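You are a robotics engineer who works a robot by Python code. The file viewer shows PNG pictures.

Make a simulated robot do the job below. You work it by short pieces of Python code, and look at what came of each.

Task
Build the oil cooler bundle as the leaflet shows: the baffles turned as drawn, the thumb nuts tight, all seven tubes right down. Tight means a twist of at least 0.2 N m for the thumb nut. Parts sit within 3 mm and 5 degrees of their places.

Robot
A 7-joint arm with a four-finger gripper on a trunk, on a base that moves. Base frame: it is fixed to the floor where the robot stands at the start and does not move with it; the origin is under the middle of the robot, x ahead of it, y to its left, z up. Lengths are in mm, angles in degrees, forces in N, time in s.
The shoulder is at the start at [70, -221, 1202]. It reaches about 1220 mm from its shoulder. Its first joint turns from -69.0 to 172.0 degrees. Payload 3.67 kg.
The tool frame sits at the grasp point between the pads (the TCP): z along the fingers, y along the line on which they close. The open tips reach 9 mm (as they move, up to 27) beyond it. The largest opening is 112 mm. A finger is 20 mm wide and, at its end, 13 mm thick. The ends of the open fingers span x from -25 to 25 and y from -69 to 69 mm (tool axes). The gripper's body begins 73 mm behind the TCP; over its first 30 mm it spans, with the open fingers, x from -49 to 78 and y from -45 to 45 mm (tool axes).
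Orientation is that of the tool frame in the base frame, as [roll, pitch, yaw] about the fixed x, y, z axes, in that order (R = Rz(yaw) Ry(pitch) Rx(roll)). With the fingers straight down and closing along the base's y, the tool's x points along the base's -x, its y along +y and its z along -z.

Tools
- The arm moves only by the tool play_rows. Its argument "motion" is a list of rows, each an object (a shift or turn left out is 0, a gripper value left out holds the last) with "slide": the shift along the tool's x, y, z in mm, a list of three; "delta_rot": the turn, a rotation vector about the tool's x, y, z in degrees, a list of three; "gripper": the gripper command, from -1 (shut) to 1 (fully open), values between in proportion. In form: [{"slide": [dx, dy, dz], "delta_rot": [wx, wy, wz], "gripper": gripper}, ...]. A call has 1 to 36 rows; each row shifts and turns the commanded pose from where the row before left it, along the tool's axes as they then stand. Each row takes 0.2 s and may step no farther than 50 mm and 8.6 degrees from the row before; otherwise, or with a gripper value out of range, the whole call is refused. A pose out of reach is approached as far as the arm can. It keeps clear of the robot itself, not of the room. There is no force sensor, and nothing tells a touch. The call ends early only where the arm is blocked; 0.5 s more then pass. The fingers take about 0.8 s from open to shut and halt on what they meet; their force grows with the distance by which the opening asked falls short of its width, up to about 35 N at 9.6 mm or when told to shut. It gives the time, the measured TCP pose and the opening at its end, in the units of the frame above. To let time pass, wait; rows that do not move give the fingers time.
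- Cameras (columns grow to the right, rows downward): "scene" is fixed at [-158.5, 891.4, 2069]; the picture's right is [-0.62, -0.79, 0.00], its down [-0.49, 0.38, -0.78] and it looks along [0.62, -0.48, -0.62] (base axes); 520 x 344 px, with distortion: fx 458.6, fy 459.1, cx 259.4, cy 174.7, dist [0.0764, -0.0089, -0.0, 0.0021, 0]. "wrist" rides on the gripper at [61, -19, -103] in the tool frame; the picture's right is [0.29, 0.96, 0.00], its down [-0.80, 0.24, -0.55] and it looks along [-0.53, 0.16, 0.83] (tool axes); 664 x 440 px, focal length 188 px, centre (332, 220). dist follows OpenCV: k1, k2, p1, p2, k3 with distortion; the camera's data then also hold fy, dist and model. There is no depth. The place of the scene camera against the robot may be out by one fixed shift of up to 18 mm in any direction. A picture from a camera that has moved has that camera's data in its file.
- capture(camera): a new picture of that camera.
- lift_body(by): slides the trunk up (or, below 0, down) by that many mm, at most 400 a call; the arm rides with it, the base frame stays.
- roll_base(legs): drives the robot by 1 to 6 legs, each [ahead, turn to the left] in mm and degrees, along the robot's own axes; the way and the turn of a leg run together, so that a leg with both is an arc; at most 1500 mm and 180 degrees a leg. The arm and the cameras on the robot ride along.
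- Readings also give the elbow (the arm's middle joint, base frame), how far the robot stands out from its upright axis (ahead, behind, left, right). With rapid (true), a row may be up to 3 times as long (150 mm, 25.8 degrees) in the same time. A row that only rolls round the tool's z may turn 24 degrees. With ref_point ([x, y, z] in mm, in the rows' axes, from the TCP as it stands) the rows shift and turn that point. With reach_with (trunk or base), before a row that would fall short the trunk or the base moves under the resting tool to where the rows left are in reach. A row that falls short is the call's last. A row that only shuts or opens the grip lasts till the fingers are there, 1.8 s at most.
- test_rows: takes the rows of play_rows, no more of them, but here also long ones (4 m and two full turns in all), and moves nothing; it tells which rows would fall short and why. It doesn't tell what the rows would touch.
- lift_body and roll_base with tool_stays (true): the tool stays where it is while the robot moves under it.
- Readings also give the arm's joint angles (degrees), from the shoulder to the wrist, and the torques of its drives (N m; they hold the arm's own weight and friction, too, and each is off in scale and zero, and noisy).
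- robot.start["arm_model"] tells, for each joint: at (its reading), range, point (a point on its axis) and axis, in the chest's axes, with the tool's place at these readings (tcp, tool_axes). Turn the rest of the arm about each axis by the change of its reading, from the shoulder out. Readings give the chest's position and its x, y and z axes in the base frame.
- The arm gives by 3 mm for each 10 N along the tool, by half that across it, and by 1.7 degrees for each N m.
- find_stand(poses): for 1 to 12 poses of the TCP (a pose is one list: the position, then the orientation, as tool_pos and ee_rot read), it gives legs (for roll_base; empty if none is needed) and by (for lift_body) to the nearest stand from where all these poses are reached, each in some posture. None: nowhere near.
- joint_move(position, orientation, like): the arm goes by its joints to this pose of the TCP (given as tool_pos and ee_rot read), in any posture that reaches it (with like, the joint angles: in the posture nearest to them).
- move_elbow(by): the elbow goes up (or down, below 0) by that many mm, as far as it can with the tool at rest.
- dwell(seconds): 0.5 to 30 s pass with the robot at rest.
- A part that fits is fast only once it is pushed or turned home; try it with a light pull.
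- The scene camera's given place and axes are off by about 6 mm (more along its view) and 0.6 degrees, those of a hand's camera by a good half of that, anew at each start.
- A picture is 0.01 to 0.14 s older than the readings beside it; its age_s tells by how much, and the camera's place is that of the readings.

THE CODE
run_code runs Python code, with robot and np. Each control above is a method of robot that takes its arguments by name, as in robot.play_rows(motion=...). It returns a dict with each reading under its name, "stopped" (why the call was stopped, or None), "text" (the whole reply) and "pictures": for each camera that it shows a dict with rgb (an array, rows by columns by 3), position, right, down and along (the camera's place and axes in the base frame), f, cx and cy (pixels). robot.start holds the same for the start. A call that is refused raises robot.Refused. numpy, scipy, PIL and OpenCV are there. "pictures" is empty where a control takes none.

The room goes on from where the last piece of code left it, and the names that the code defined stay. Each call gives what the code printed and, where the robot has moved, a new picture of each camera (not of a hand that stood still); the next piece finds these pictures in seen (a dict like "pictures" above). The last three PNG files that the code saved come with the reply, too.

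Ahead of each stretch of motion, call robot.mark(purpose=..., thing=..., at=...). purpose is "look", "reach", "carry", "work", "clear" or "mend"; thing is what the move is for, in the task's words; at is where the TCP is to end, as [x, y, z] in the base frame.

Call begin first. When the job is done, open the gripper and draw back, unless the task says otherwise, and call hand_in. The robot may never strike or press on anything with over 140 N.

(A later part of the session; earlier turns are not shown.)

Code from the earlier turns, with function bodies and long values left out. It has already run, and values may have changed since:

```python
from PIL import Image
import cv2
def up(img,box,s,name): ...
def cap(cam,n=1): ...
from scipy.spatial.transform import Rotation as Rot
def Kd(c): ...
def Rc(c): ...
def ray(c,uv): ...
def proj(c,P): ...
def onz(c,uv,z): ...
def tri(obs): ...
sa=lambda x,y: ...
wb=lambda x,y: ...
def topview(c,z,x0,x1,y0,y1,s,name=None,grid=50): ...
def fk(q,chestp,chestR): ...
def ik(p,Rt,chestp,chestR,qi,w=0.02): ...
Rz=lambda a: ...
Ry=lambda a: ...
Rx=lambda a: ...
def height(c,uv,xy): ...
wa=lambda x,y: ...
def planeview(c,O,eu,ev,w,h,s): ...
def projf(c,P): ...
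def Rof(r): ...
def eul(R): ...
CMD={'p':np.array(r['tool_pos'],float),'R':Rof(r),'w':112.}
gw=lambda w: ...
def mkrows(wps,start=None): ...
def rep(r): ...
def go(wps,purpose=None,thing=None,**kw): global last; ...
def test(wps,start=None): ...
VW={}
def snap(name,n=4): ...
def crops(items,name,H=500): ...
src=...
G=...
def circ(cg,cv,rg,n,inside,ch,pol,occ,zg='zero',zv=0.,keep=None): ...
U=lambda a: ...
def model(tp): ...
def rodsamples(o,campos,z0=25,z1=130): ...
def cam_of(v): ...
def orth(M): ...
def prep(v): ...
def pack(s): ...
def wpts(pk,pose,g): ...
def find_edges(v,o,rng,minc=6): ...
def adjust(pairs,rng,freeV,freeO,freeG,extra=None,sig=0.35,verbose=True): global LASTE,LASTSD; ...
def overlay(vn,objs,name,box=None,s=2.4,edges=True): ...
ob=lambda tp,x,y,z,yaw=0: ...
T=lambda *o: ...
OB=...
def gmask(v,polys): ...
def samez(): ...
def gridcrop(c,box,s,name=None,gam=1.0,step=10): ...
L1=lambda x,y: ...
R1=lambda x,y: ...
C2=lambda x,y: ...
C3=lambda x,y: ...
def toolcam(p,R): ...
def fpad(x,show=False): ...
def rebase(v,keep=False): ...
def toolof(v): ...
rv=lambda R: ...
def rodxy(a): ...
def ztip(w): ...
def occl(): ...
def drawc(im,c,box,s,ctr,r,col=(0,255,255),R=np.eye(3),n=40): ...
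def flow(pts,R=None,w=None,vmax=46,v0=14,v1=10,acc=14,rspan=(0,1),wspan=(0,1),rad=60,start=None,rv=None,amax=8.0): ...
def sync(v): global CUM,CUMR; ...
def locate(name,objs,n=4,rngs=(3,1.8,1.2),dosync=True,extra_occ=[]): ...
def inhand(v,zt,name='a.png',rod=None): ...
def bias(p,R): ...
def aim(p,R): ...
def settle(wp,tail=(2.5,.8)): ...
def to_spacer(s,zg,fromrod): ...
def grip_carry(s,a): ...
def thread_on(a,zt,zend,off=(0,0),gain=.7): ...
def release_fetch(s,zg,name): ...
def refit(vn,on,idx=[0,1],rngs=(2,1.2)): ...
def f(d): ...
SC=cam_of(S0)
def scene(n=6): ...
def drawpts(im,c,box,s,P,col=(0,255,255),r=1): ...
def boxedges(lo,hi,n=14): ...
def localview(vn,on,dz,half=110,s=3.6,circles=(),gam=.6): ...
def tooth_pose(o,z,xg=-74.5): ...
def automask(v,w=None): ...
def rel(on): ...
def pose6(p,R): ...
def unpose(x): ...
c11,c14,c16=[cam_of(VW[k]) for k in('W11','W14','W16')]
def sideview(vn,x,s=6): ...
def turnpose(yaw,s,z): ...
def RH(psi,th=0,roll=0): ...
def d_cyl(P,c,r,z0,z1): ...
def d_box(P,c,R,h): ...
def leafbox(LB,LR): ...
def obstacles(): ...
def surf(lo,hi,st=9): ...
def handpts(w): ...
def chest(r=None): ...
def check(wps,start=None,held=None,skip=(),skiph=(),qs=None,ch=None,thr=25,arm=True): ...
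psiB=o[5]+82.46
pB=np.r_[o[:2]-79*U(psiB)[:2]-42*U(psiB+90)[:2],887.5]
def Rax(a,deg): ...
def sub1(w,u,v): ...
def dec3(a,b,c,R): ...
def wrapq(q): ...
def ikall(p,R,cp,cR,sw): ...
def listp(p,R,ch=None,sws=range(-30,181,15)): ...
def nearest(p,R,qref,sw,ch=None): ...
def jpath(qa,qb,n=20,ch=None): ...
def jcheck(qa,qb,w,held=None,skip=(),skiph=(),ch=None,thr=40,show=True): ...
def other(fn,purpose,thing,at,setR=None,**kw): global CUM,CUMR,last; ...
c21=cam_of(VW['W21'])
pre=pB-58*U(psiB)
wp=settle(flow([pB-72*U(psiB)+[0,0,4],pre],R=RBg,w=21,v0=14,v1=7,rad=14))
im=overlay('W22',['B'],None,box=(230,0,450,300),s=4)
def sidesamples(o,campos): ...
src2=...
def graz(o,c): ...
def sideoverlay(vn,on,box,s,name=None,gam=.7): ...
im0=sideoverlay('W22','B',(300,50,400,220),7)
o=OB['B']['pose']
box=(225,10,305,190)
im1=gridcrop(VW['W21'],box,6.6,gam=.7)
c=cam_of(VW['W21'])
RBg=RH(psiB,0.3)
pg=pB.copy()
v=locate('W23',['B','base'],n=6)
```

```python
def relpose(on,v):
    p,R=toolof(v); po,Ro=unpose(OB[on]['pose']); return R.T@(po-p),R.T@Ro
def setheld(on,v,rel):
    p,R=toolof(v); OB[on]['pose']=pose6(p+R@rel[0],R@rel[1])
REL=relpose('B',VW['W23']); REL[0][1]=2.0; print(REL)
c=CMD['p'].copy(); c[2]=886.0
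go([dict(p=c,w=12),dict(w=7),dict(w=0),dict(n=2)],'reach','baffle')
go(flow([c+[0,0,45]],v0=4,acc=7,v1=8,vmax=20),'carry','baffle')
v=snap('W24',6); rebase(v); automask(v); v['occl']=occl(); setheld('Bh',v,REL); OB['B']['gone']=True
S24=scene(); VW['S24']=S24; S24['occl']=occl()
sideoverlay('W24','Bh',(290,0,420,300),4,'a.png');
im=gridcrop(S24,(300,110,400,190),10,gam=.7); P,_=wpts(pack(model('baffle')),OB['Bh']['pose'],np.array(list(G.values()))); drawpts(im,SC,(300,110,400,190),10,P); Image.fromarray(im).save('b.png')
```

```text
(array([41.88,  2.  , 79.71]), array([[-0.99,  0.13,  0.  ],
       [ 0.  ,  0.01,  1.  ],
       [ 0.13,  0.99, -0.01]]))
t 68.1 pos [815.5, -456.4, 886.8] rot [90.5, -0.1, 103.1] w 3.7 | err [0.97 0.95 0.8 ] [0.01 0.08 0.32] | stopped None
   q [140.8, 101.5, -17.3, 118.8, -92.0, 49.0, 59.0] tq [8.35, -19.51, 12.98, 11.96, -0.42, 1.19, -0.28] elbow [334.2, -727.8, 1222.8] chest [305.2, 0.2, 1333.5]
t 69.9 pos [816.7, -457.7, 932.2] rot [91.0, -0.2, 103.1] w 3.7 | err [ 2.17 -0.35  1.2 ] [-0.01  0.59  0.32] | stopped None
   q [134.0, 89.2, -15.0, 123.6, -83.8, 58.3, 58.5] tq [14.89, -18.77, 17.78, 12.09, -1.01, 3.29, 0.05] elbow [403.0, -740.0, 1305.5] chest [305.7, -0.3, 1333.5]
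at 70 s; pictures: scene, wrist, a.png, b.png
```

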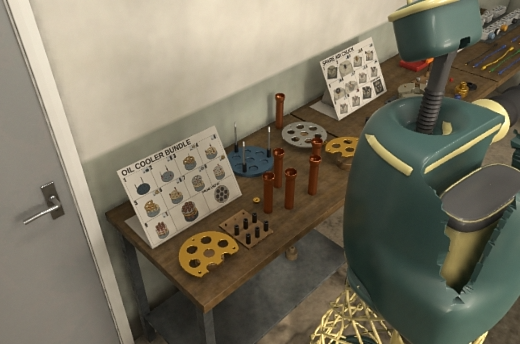

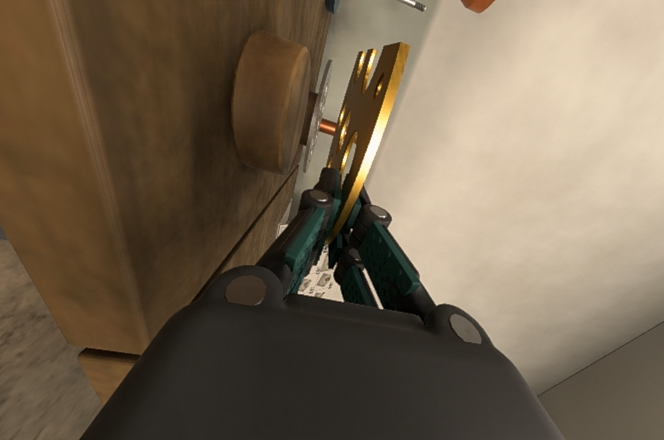

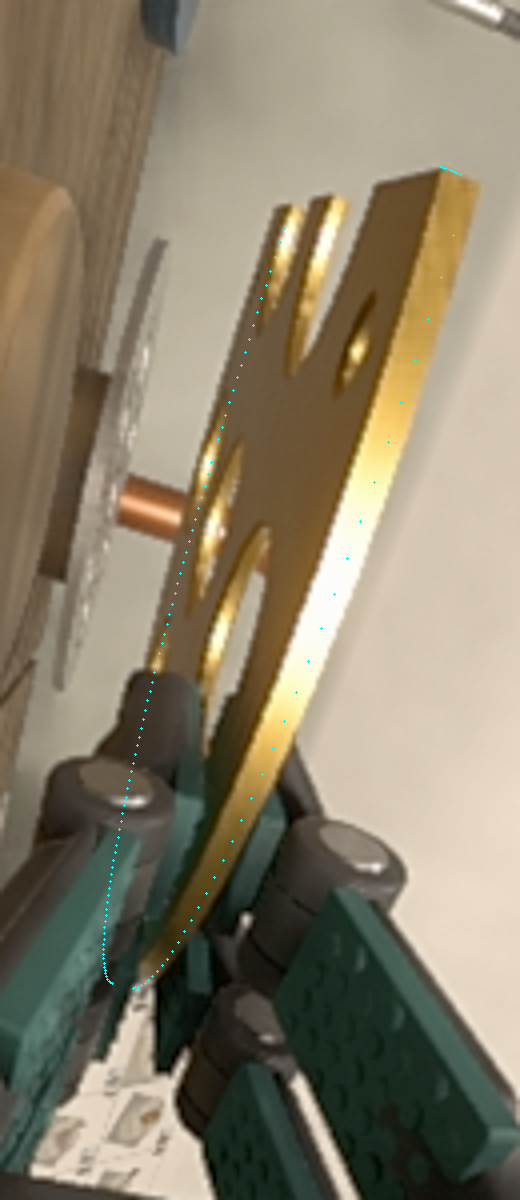

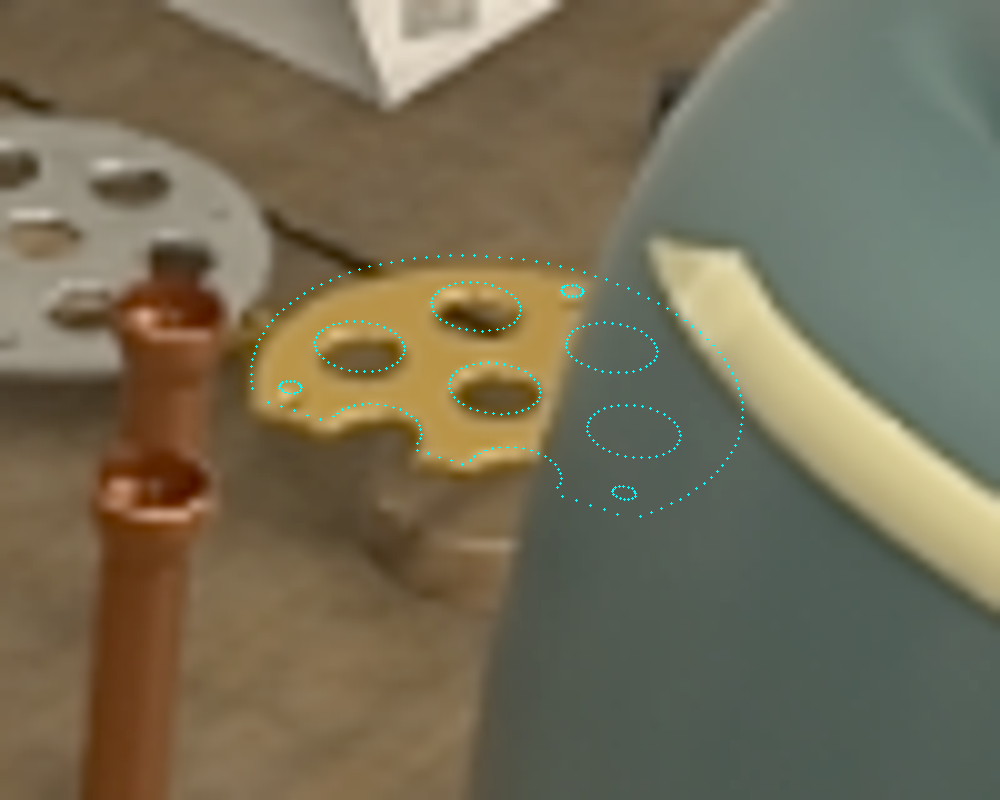

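```python
def trunkmask(S):
    f=cv2.GaussianBlur(S['flt'],(0,0),.6); m=((f[...,1]>f[...,0]+1)).astype(np.uint8); m[:,:335]=0
    S['mask']=cv2.dilate(m,np.ones((3,3),np.uint8))>0
trunkmask(S24)
def fitheld(wn,sn,on,rel,others=(),rngs=(4,2.5,1.5,1.2),sp_=(1.0,3,1.0),sr_=(3,.6,3)):
    v=VW[wn]
    def pri():
        a,b=relpose(on,v); return np.r_[(a-rel[0])/np.array(sp_),rv(b@rel[1].T)/np.array(sr_)]
    for rg in rngs: out=adjust([(wn,on)]+([(sn,on)] if sn else [])+[(wn,o) for o in others],rg,{wn:(.7,.15)},{on:range(6)},[],pri,verbose=False)
    a,b=relpose(on,v); p,R=unpose(OB[on]['pose'])
    print({k[0]+'/'+k[1]:x for k,x in out.items()}); print('  part',p,eul(R),'sd',np.array([LASTSD[('o',on,i)] for i in range(6)]),'| in hand',a,rv(b@rel[1].T),'| tool',toolof(v)[0],eul(toolof(v)[1]),'d',v['d'])
    return a,b
REL2=fitheld('W24','S24','Bh',REL)
sideoverlay('W24','Bh',(290,0,420,300),4,'a.png'); sync(VW['W24'])
def platepts(rel,tp):
    r=102.5 if tp=='baffle' else 104.5; t=4 if tp=='baffle' else 6
    P=np.array([[*(rr*U(a)[:2]),z] for rr in(r,r*.75,r*.5,r*.25) for a in range(0,360,5) for z in(0,-t)])
    if tp=='baffle': P[:,0]=np.maximum(P[:,0],-58.3)
    return P@rel[1].T+rel[0]
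def toolfor(pp,Rp,rel):
    R=Rp@rel[1].T; return np.array(pp)-R@rel[0],R
O3=OB['base']['pose']; ph,Rh=toolfor([O3[0],O3[1],1038],Rz(O3[5]),REL2); print(ph,eul(Rh))
c=CMD['p']
wp=settle(flow([[c[0],c[1],1010],[c[0]+60,c[1]+30,1070],[1130,-230,1070],ph+[0,-10,20],ph],R=Rh,rspan=(.15,.88),v0=10,acc=10,v1=8,vmax=36,rad=40,amax=6))
check(wp,held=platepts(REL2,'baffle'),thr=35); test(wp);
```

```text
{'W24/Bh': (78, 0.15), 'S24/Bh': (98, 0.17)}
  part [ 883.79 -398.61  929.94] [ -2.36   0.66 -69.17] sd [0.72 0.73 0.6  0.2  0.2  0.38] | in hand [41.77  0.21 79.04] [1.8  0.05 0.2 ] | tool [ 816.32 -457.25  931.04] [ 91.05  -0.21 103.13] d [-0.43  0.02 -0.46  0.    0.09  0.  ]
[1197.12 -150.   1035.99] [ 88.62   0.12 179.82]
23 rows; near: {('held', 'rod0'): (15.4, 22), ('held', 'rod120'): (15.4, 22), ('held', 'rod240'): (15.4, 22), ('ball', 'tF'): (31.9, 22)}
  q min [  99.7    20.25  -27.02   64.01 -115.46   61.16   58.97    0.  ] max [144.68  86.1   15.2  131.21 -74.01  87.49 129.33   0.  ] end [  99.7    20.25   15.2    64.01 -113.72   86.82  129.1     0.  ] elbow [ 866.84 -390.77 1381.04]
23 every row is in reach
at 70 s; pictures: scene, wrist, a.png
```

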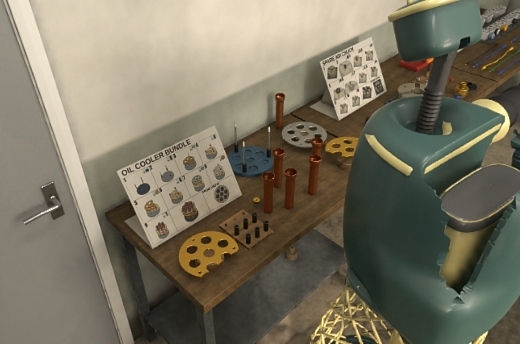

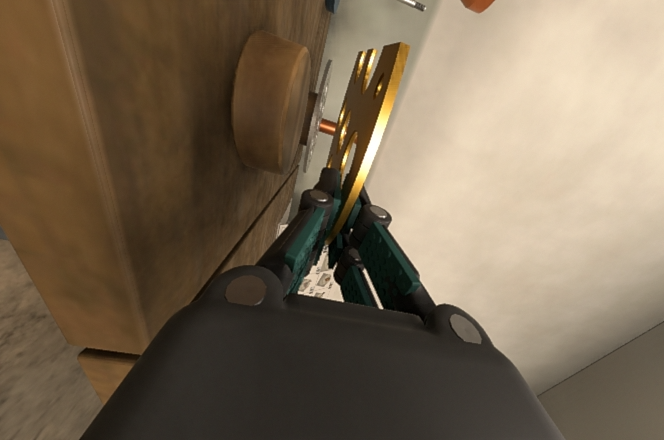

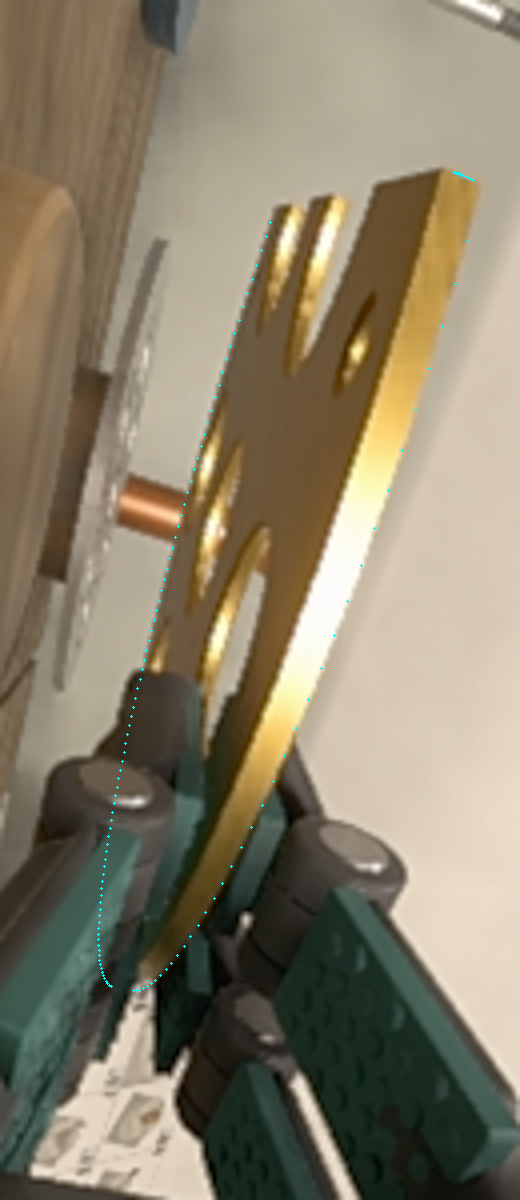

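```python
go(wp,'carry','baffle')
def look_held(n,on,rel,others=('base',),**kw):
    v=snap('W'+n,8); rebase(v); automask(v); v['occl']=occl(); setheld(on,v,rel)
    S=scene(10); VW['S'+n]=S; S['occl']=[]; trunkmask(S)
    r=fitheld('W'+n,'S'+n,on,rel,others,**kw); sync(v)
    po,Ro=unpose(OB[on]['pose']); t=G['tB'] if OB[on]['type']=='baffle' else G['tT']
    for a in(0,120,240):
        h=po+Ro@(G['Rrod']*U(a)-[0,0,t]); b=min((0,120,240),key=lambda b:np.linalg.norm(rodxy(b)-h[:2])); print('  hole at rod',b,'off',h[:2]-rodxy(b),'z',round(h[2],1))
    return r
def showheld(n,on,sbox=(205,85,305,185),wbox=(200,0,440,300)):
    S=VW['S'+n]; im=gridcrop(S,sbox,11,gam=.7); P,_=wpts(pack(model(OB[on]['type'])),OB[on]['pose'],np.array(list(G.values()))); drawpts(im,SC,sbox,11,P); Image.fromarray(im).save('b.png')
    im=sideoverlay('W'+n,on,wbox,4.4); c=cam_of(VW['W'+n]); po,Ro=unpose(OB[on]['pose']); t=G['tB'] if OB[on]['type']=='baffle' else G['tT']
    for a in(0,120,240):
        drawc(im,c,wbox,4.4,po+Ro@(G['Rrod']*U(a)-[0,0,t]),4.5,(0,255,0),R=Ro,n=16); drawc(im,c,wbox,4.4,[*rodxy(a),1020],3,(255,0,0),n=12)
    Image.fromarray(im).save('a.png')
OB['base']['rodz']=(45,150)
REL3=look_held('25','Bh',REL2); showheld('25','Bh')
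```

```text
t 75.6 pos [1196.5, -151.2, 1040.2] rot [88.9, 0.8, 179.4] w 3.7 | err [-0.62 -1.2   4.21] [-0.28 -0.67 -0.42] | stopped None
   q [100.4, 21.2, 16.2, 64.9, -114.8, 85.6, 128.8] tq [55.97, -2.17, 13.11, -16.58, 1.86, 2.88, 0.07] elbow [860.7, -393.6, 1385.9] chest [304.8, -0.4, 1331.2]
{'W25/Bh': (72, 0.12), 'S25/Bh': (146, 0.13), 'W25/base': (173, 0.17)}
  part [1155.02  -72.46 1039.73] [-0.49 -0.69  7.19] sd [0.42 0.51 0.27 0.1  0.18 0.29] | in hand [42.26  0.23 79.37] [-0.01  0.15 -0.03] | tool [1196.37 -152.31 1038.76] [ 89.02   0.84 179.33] d [-0.21 -0.44 -1.03 -0.11 -0.02 -0.1 ]
  hole at rod 0 off [-0.46 -2.14] z 1036.8
  hole at rod 120 off [-0.1  -1.32] z 1034.6
  hole at rod 240 off [-1.   -1.43] z 1035.9
at 76 s; pictures: scene, wrist, b.png, a.png
```

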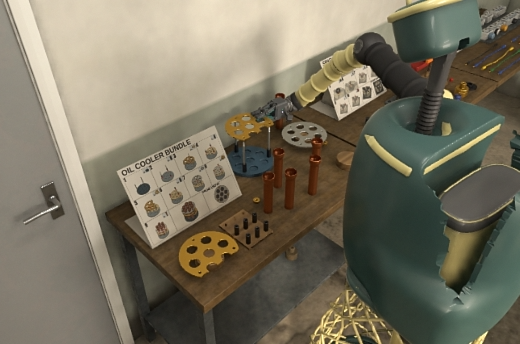

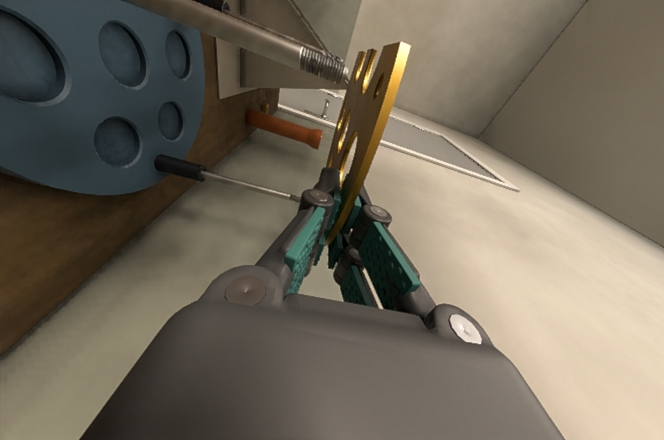

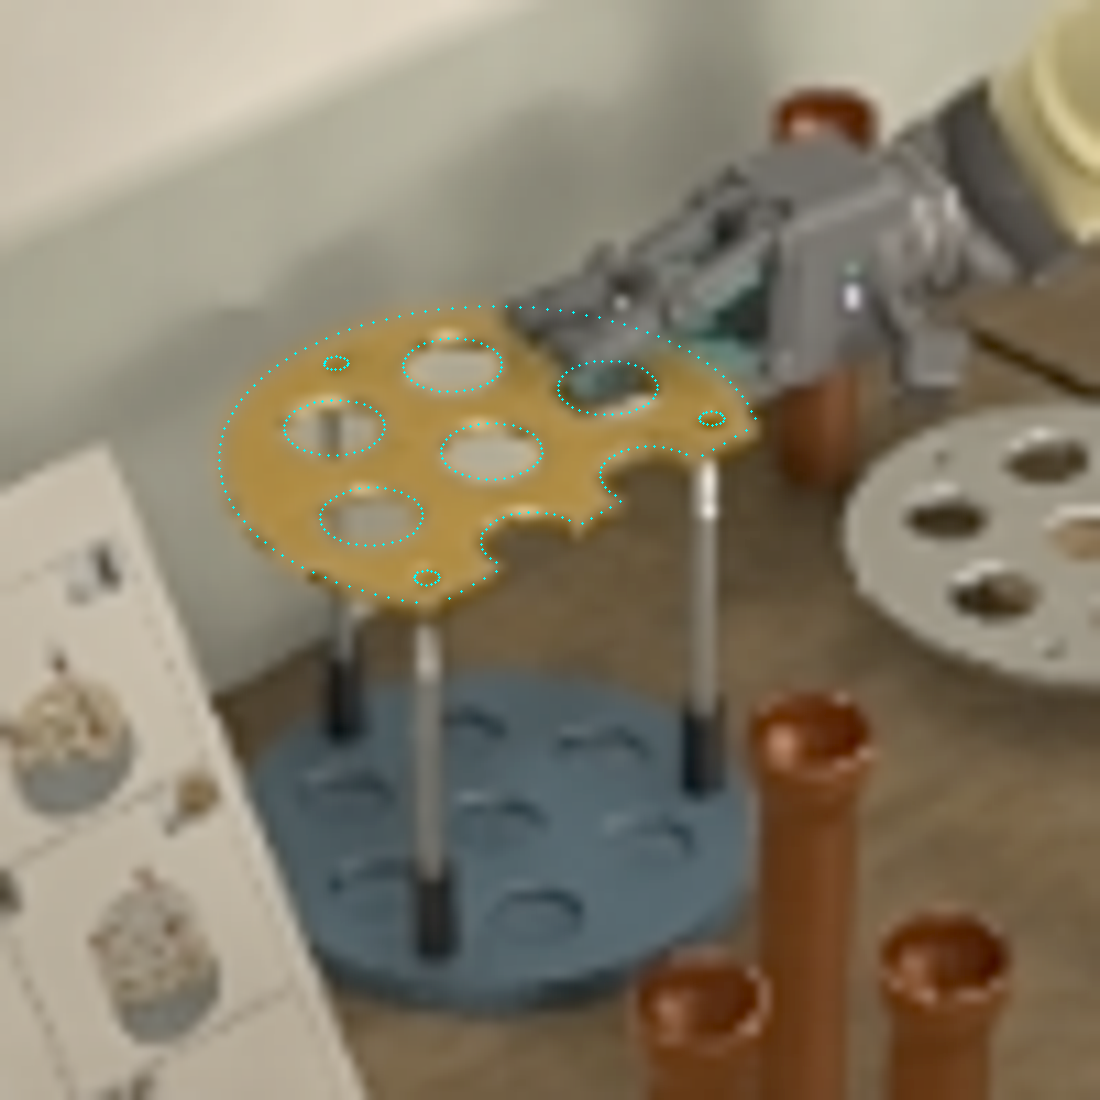

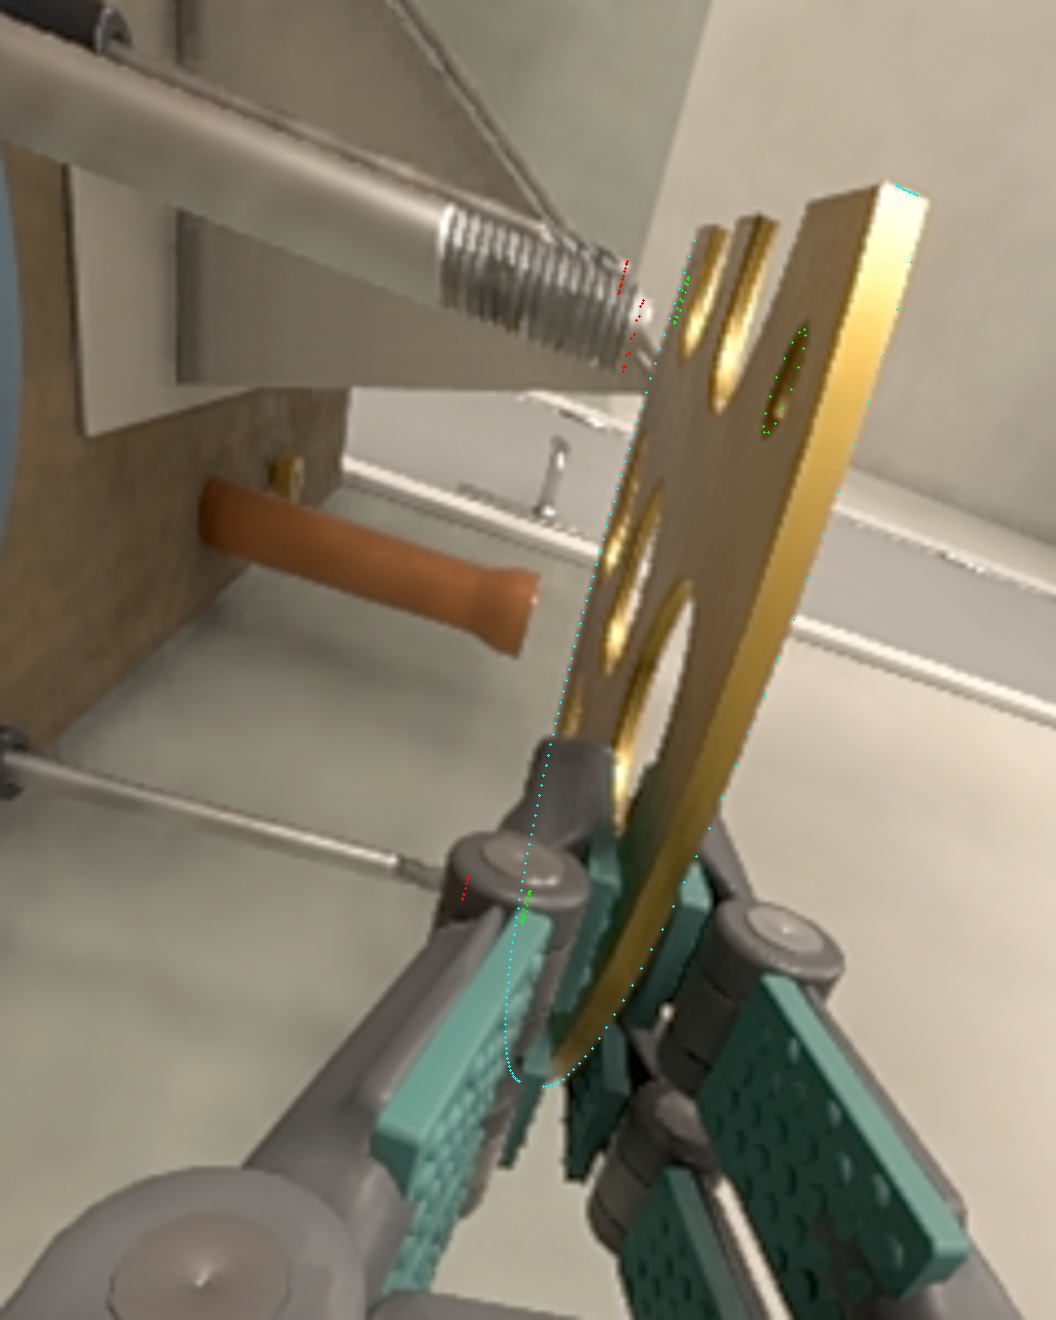

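```python
def partmove(on,rel,ztop,gain=.8,tilt=0,psi=90):
    po,Ro=unpose(OB[on]['pose']); yaw=min([O3[5]+k*120 for k in(-1,0,1,2)],key=lambda y:abs((y-eul(Ro)[2]+180)%360-180))
    Rt=Rax(U(psi+90),tilt)@Rz(yaw); Rg=Rot.from_rotvec(np.radians(rv(Rt@Ro.T))*gain).as_matrix()@Ro
    pp=np.r_[po[:2]+(O3[:2]-po[:2])*gain,ztop]; return toolfor(pp,Rg,rel)
p,R=partmove('Bh',REL3,1028.5)
go(settle(flow([p],R=R,v0=4,acc=2,v1=3,vmax=6),tail=(1,)),'carry','baffle')
REL3=look_held('26','Bh',REL3); showheld('26','Bh')
```

```text
t 76.8 pos [1197.1, -149.9, 1027.6] rot [88.5, 0.0, -180.0] w 3.7 | err [-0.1   0.91  0.94] [0.21 0.24 0.4 ] | stopped None
   q [99.0, 20.6, 16.3, 63.4, -114.6, 86.6, 129.4] tq [56.96, -1.4, 13.74, -15.83, 1.87, 2.75, 0.04] elbow [863.4, -395.4, 1374.2] chest [304.7, -0.4, 1331.2]
{'W26/Bh': (73, 0.13), 'S26/Bh': (154, 0.15), 'W26/base': (161, 0.16)}
  part [1154.61  -70.75 1029.9 ] [ 0.02 -0.17  7.96] sd [0.42 0.51 0.26 0.1  0.18 0.29] | in hand [42.52  0.25 79.52] [ 0.01  0.18 -0.05] | tool [1197.02 -150.29 1027.82] [ 88.57   0.2  179.92] d [ 0.38 -0.3  -0.27 -0.06 -0.18 -0.1 ]
  hole at rod 0 off [-1.06  0.74] z 1026.2
  hole at rod 120 off [-1.48 -0.28] z 1025.8
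  hole at rod 240 off [-0.38 -0.13] z 1025.7
at 77 s; pictures: scene, wrist, b.png, a.png
```

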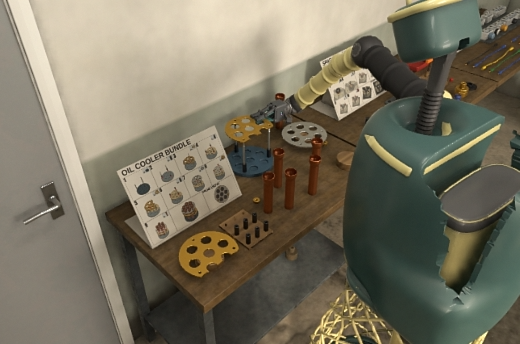

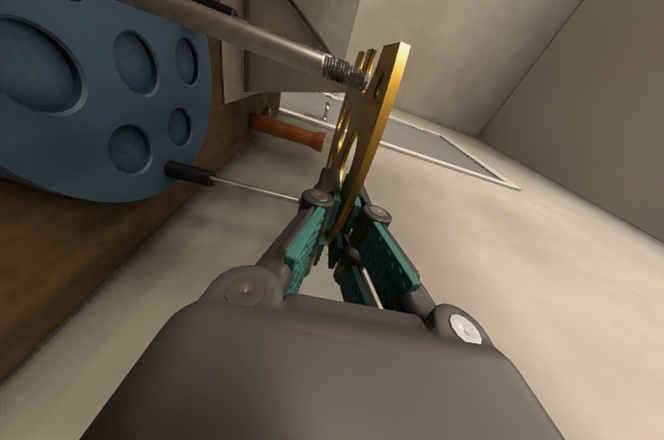

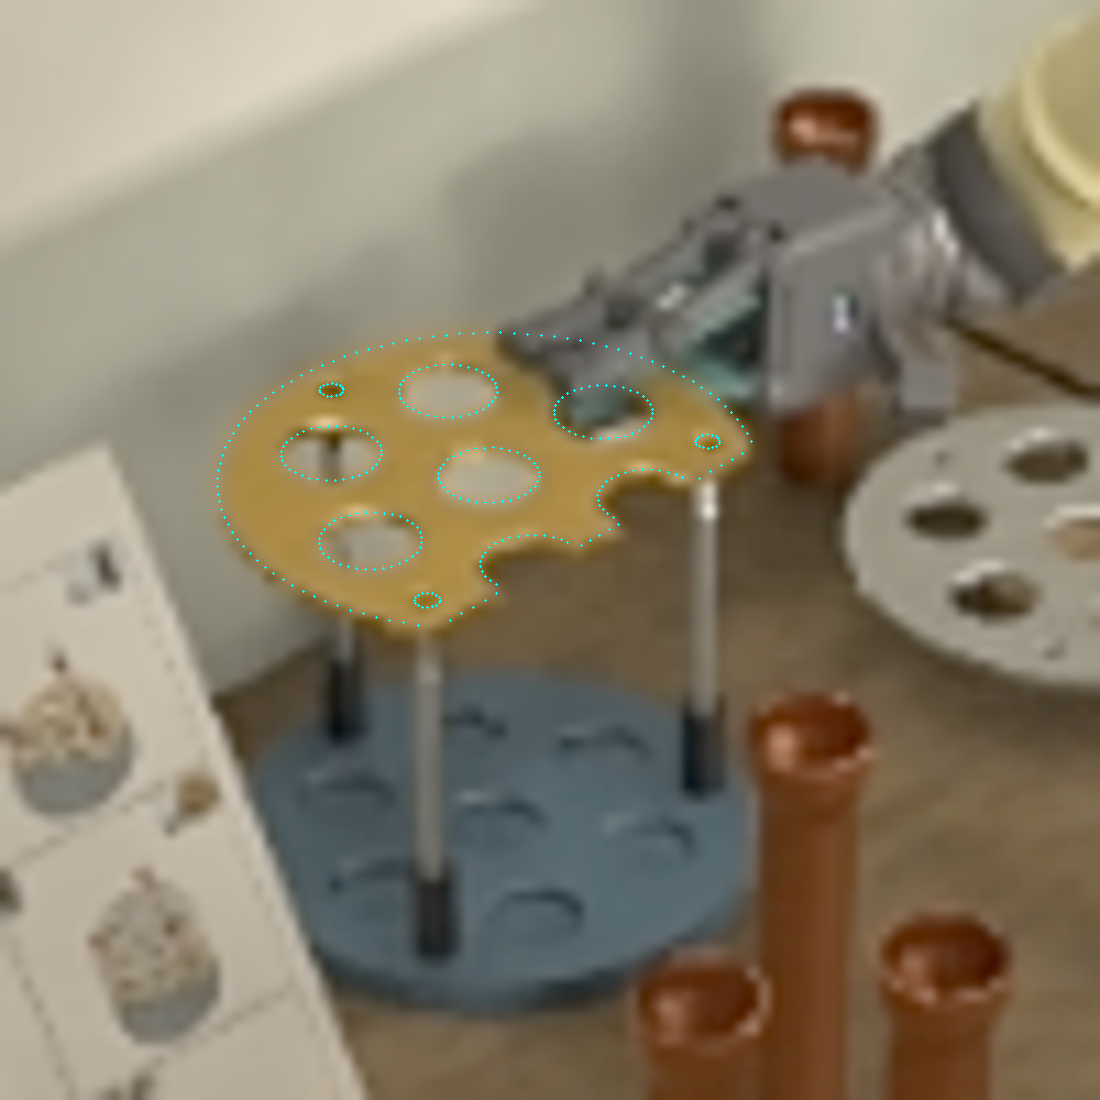

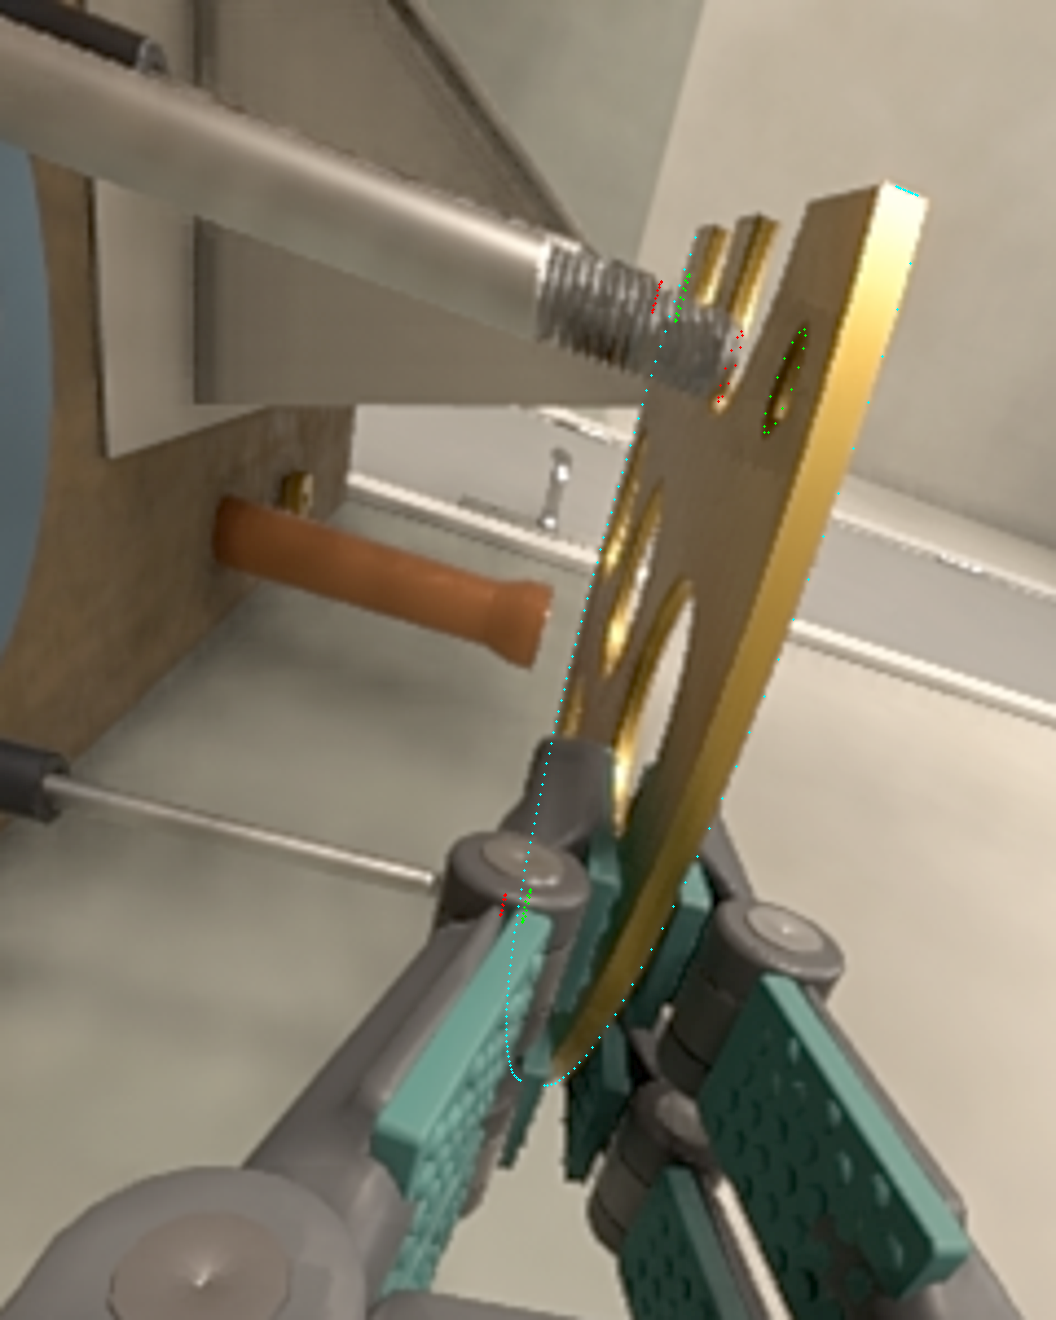

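```python
p,R=partmove('Bh',REL3,1027.5,gain=.5); p2=p-[0,0,15]
go([dict(p=p,R=R),dict(p=p2,v=3)],'carry','baffle')
REL4=look_held('27','Bh',REL3); showheld('27','Bh')
```

```text
t 78.4 pos [1196.0, -149.7, 1012.3] rot [88.5, 0.0, -179.9] w 3.7 | err [-1.22  0.8   1.91] [0.09 0.12 0.4 ] | stopped None
   q [97.2, 20.1, 16.2, 61.7, -114.4, 87.2, 129.1] tq [56.66, -0.79, 12.12, -14.71, 1.6, 2.82, -0.01] elbow [867.3, -390.8, 1357.4] chest [304.9, -0.2, 1331.2]
{'W27/Bh': (74, 0.15), 'S27/Bh': (168, 0.16), 'W27/base': (181, 0.18)}
  part [1154.59  -71.25 1013.22] [ 0.04 -0.07  7.9 ] sd [0.4  0.48 0.25 0.1  0.18 0.28] | in hand [42.36  0.34 79.62] [-0.03 -0.13  0.03] | tool [1196.94 -150.85 1011.03] [ 88.6    0.13 179.99] d [-0.27 -1.03 -1.09 -0.11 -0.09 -0.15]
  hole at rod 0 off [-1.07  0.15] z 1009.3
  hole at rod 120 off [-1.44 -0.74] z 1009.2
  hole at rod 240 off [-0.49 -0.61] z 1009.1
at 78 s; pictures: scene, wrist, b.png, a.png
```

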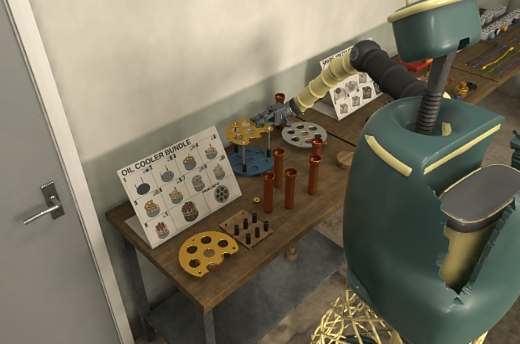

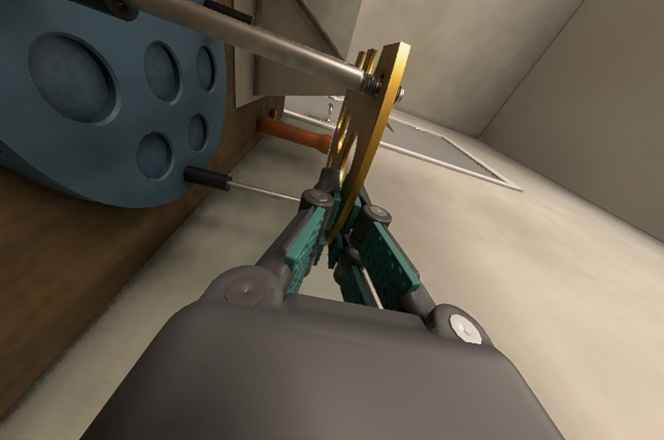

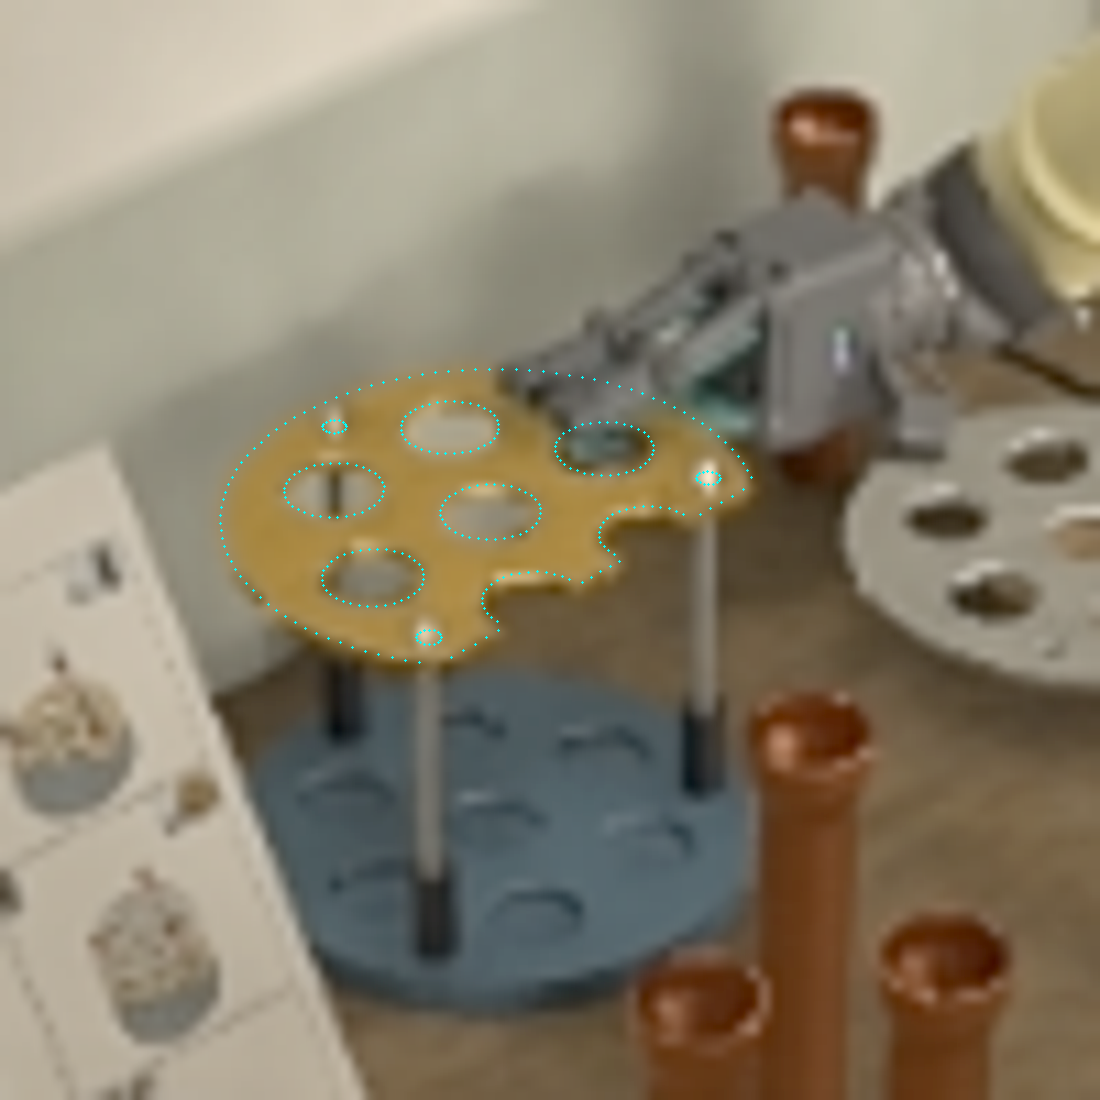

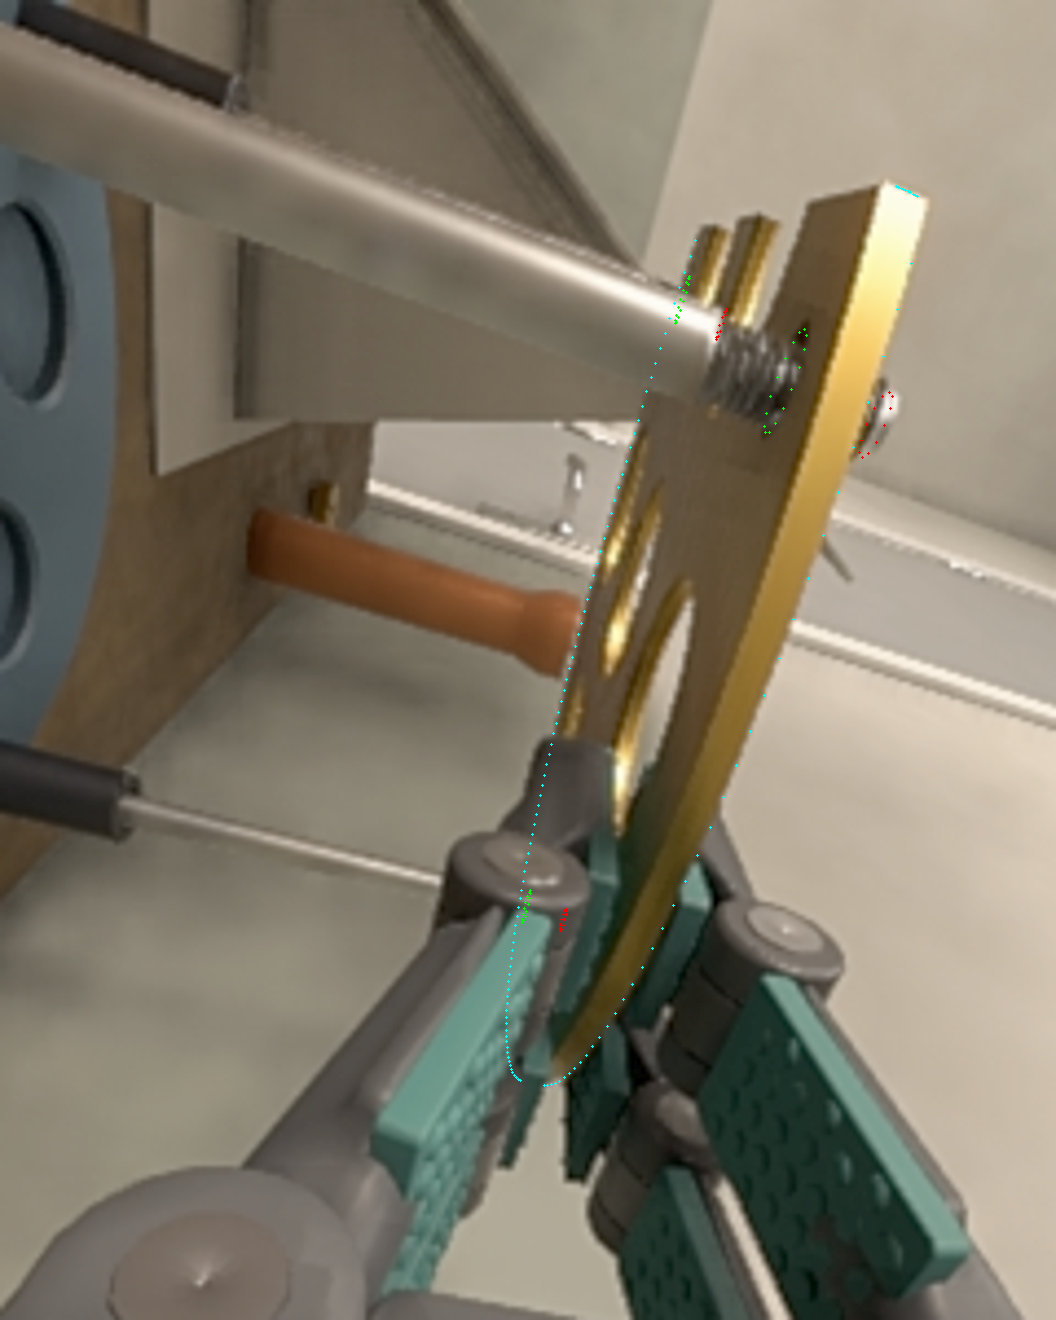

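```python
OB['top']['pose'][2]+=0.0
def lowpose(rel,tau,zfar,psi=90,far=68.4+9,yaw=None,t=4,dxy=(0,0)):
    Rp=Rax(U(psi+90),tau)@Rz(O3[5] if yaw is None else yaw); zc=zfar+far*np.sin(np.radians(tau))+t/2
    pm=np.r_[O3[:2]+dxy,zc]; return toolfor(pm+Rp@[0,0,t/2],Rp,rel)
for tau in(5,6,7,8):
    p,R=lowpose(REL4,tau,907); print(tau,p,eul(R)); check([dict(p=p,R=R)],start=dict(p=p+[0,0,1],R=R,w=4),skip=('rod0','rod120'),thr=20,arm=False)
```

```text
5 [1197.43 -150.43  922.53] [ 93.64   0.1  179.63]
1 rows; near: {('hand', 'top'): (-0.3, 0), ('neck', 'top'): (7.8, 0), ('ball', 'blkT'): (9.0, 0), ('ball', 'top'): (3.6, 0)}
6 [1197.43 -150.3   925.27] [ 94.64   0.11 179.63]
1 rows; near: {('hand', 'top'): (4.1, 0), ('neck', 'top'): (13.0, 0), ('ball', 'blkT'): (15.5, 0), ('ball', 'top'): (10.2, 0)}
7 [1197.43 -150.14  927.99] [ 95.64   0.12 179.63]
1 rows; near: {('hand', 'top'): (8.9, 0), ('neck', 'top'): (18.3, 0), ('ball', 'top'): (16.8, 0)}
8 [1197.43 -149.96  930.72] [ 96.64   0.12 179.63]
1 rows; near: {('hand', 'top'): (13.7, 0)}
at 78 s; pictures: none, as the robot has not moved
```

```python
p,R=lowpose(REL4,6.3,909,dxy=(-.4,0),yaw=O3[5]+.15)
wp=settle(flow([p],R=R,rspan=(.45,.95),v0=6,acc=5,v1=5,vmax=14),tail=(2,.8))
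go(wp,'carry','baffle')
REL5=look_held('28','Bh',REL4); showheld('28','Bh')
```

```text
t 80.4 pos [1196.8, -149.1, 929.2] rot [94.1, -0.7, 179.6] w 3.7 | err [-0.43  1.04  1.13] [ 0.85  0.79 -0.18] | stopped None
   q [91.0, 17.9, 15.0, 55.8, -115.2, 84.7, 128.7] tq [51.74, -1.56, 7.2, -12.26, 0.56, 2.4, -0.54] elbow [875.8, -366.8, 1307.0] chest [304.6, -0.4, 1330.7]
{'W28/Bh': (65, 0.15), 'S28/Bh': (169, 0.14), 'W28/base': (137, 0.22)}
  part [1155.41  -71.01  923.57] [-5.14  1.54  7.49] sd [0.4  0.49 0.2  0.12 0.19 0.28] | in hand [42.17  0.52 78.97] [-0.14  0.07  0.09] | tool [1197.01 -150.15  928.2 ] [ 94.08  -0.65 179.55] d [-0.1  -1.21 -0.61  0.01 -0.05 -0.05]
  hole at rod 0 off [-0.27 -0.6 ] z 917.3
  hole at rod 120 off [-0.32 -0.81] z 914.1
  hole at rod 240 off [-0.15 -0.18] z 927.4
at 80 s; pictures: scene, wrist, b.png, a.png
```

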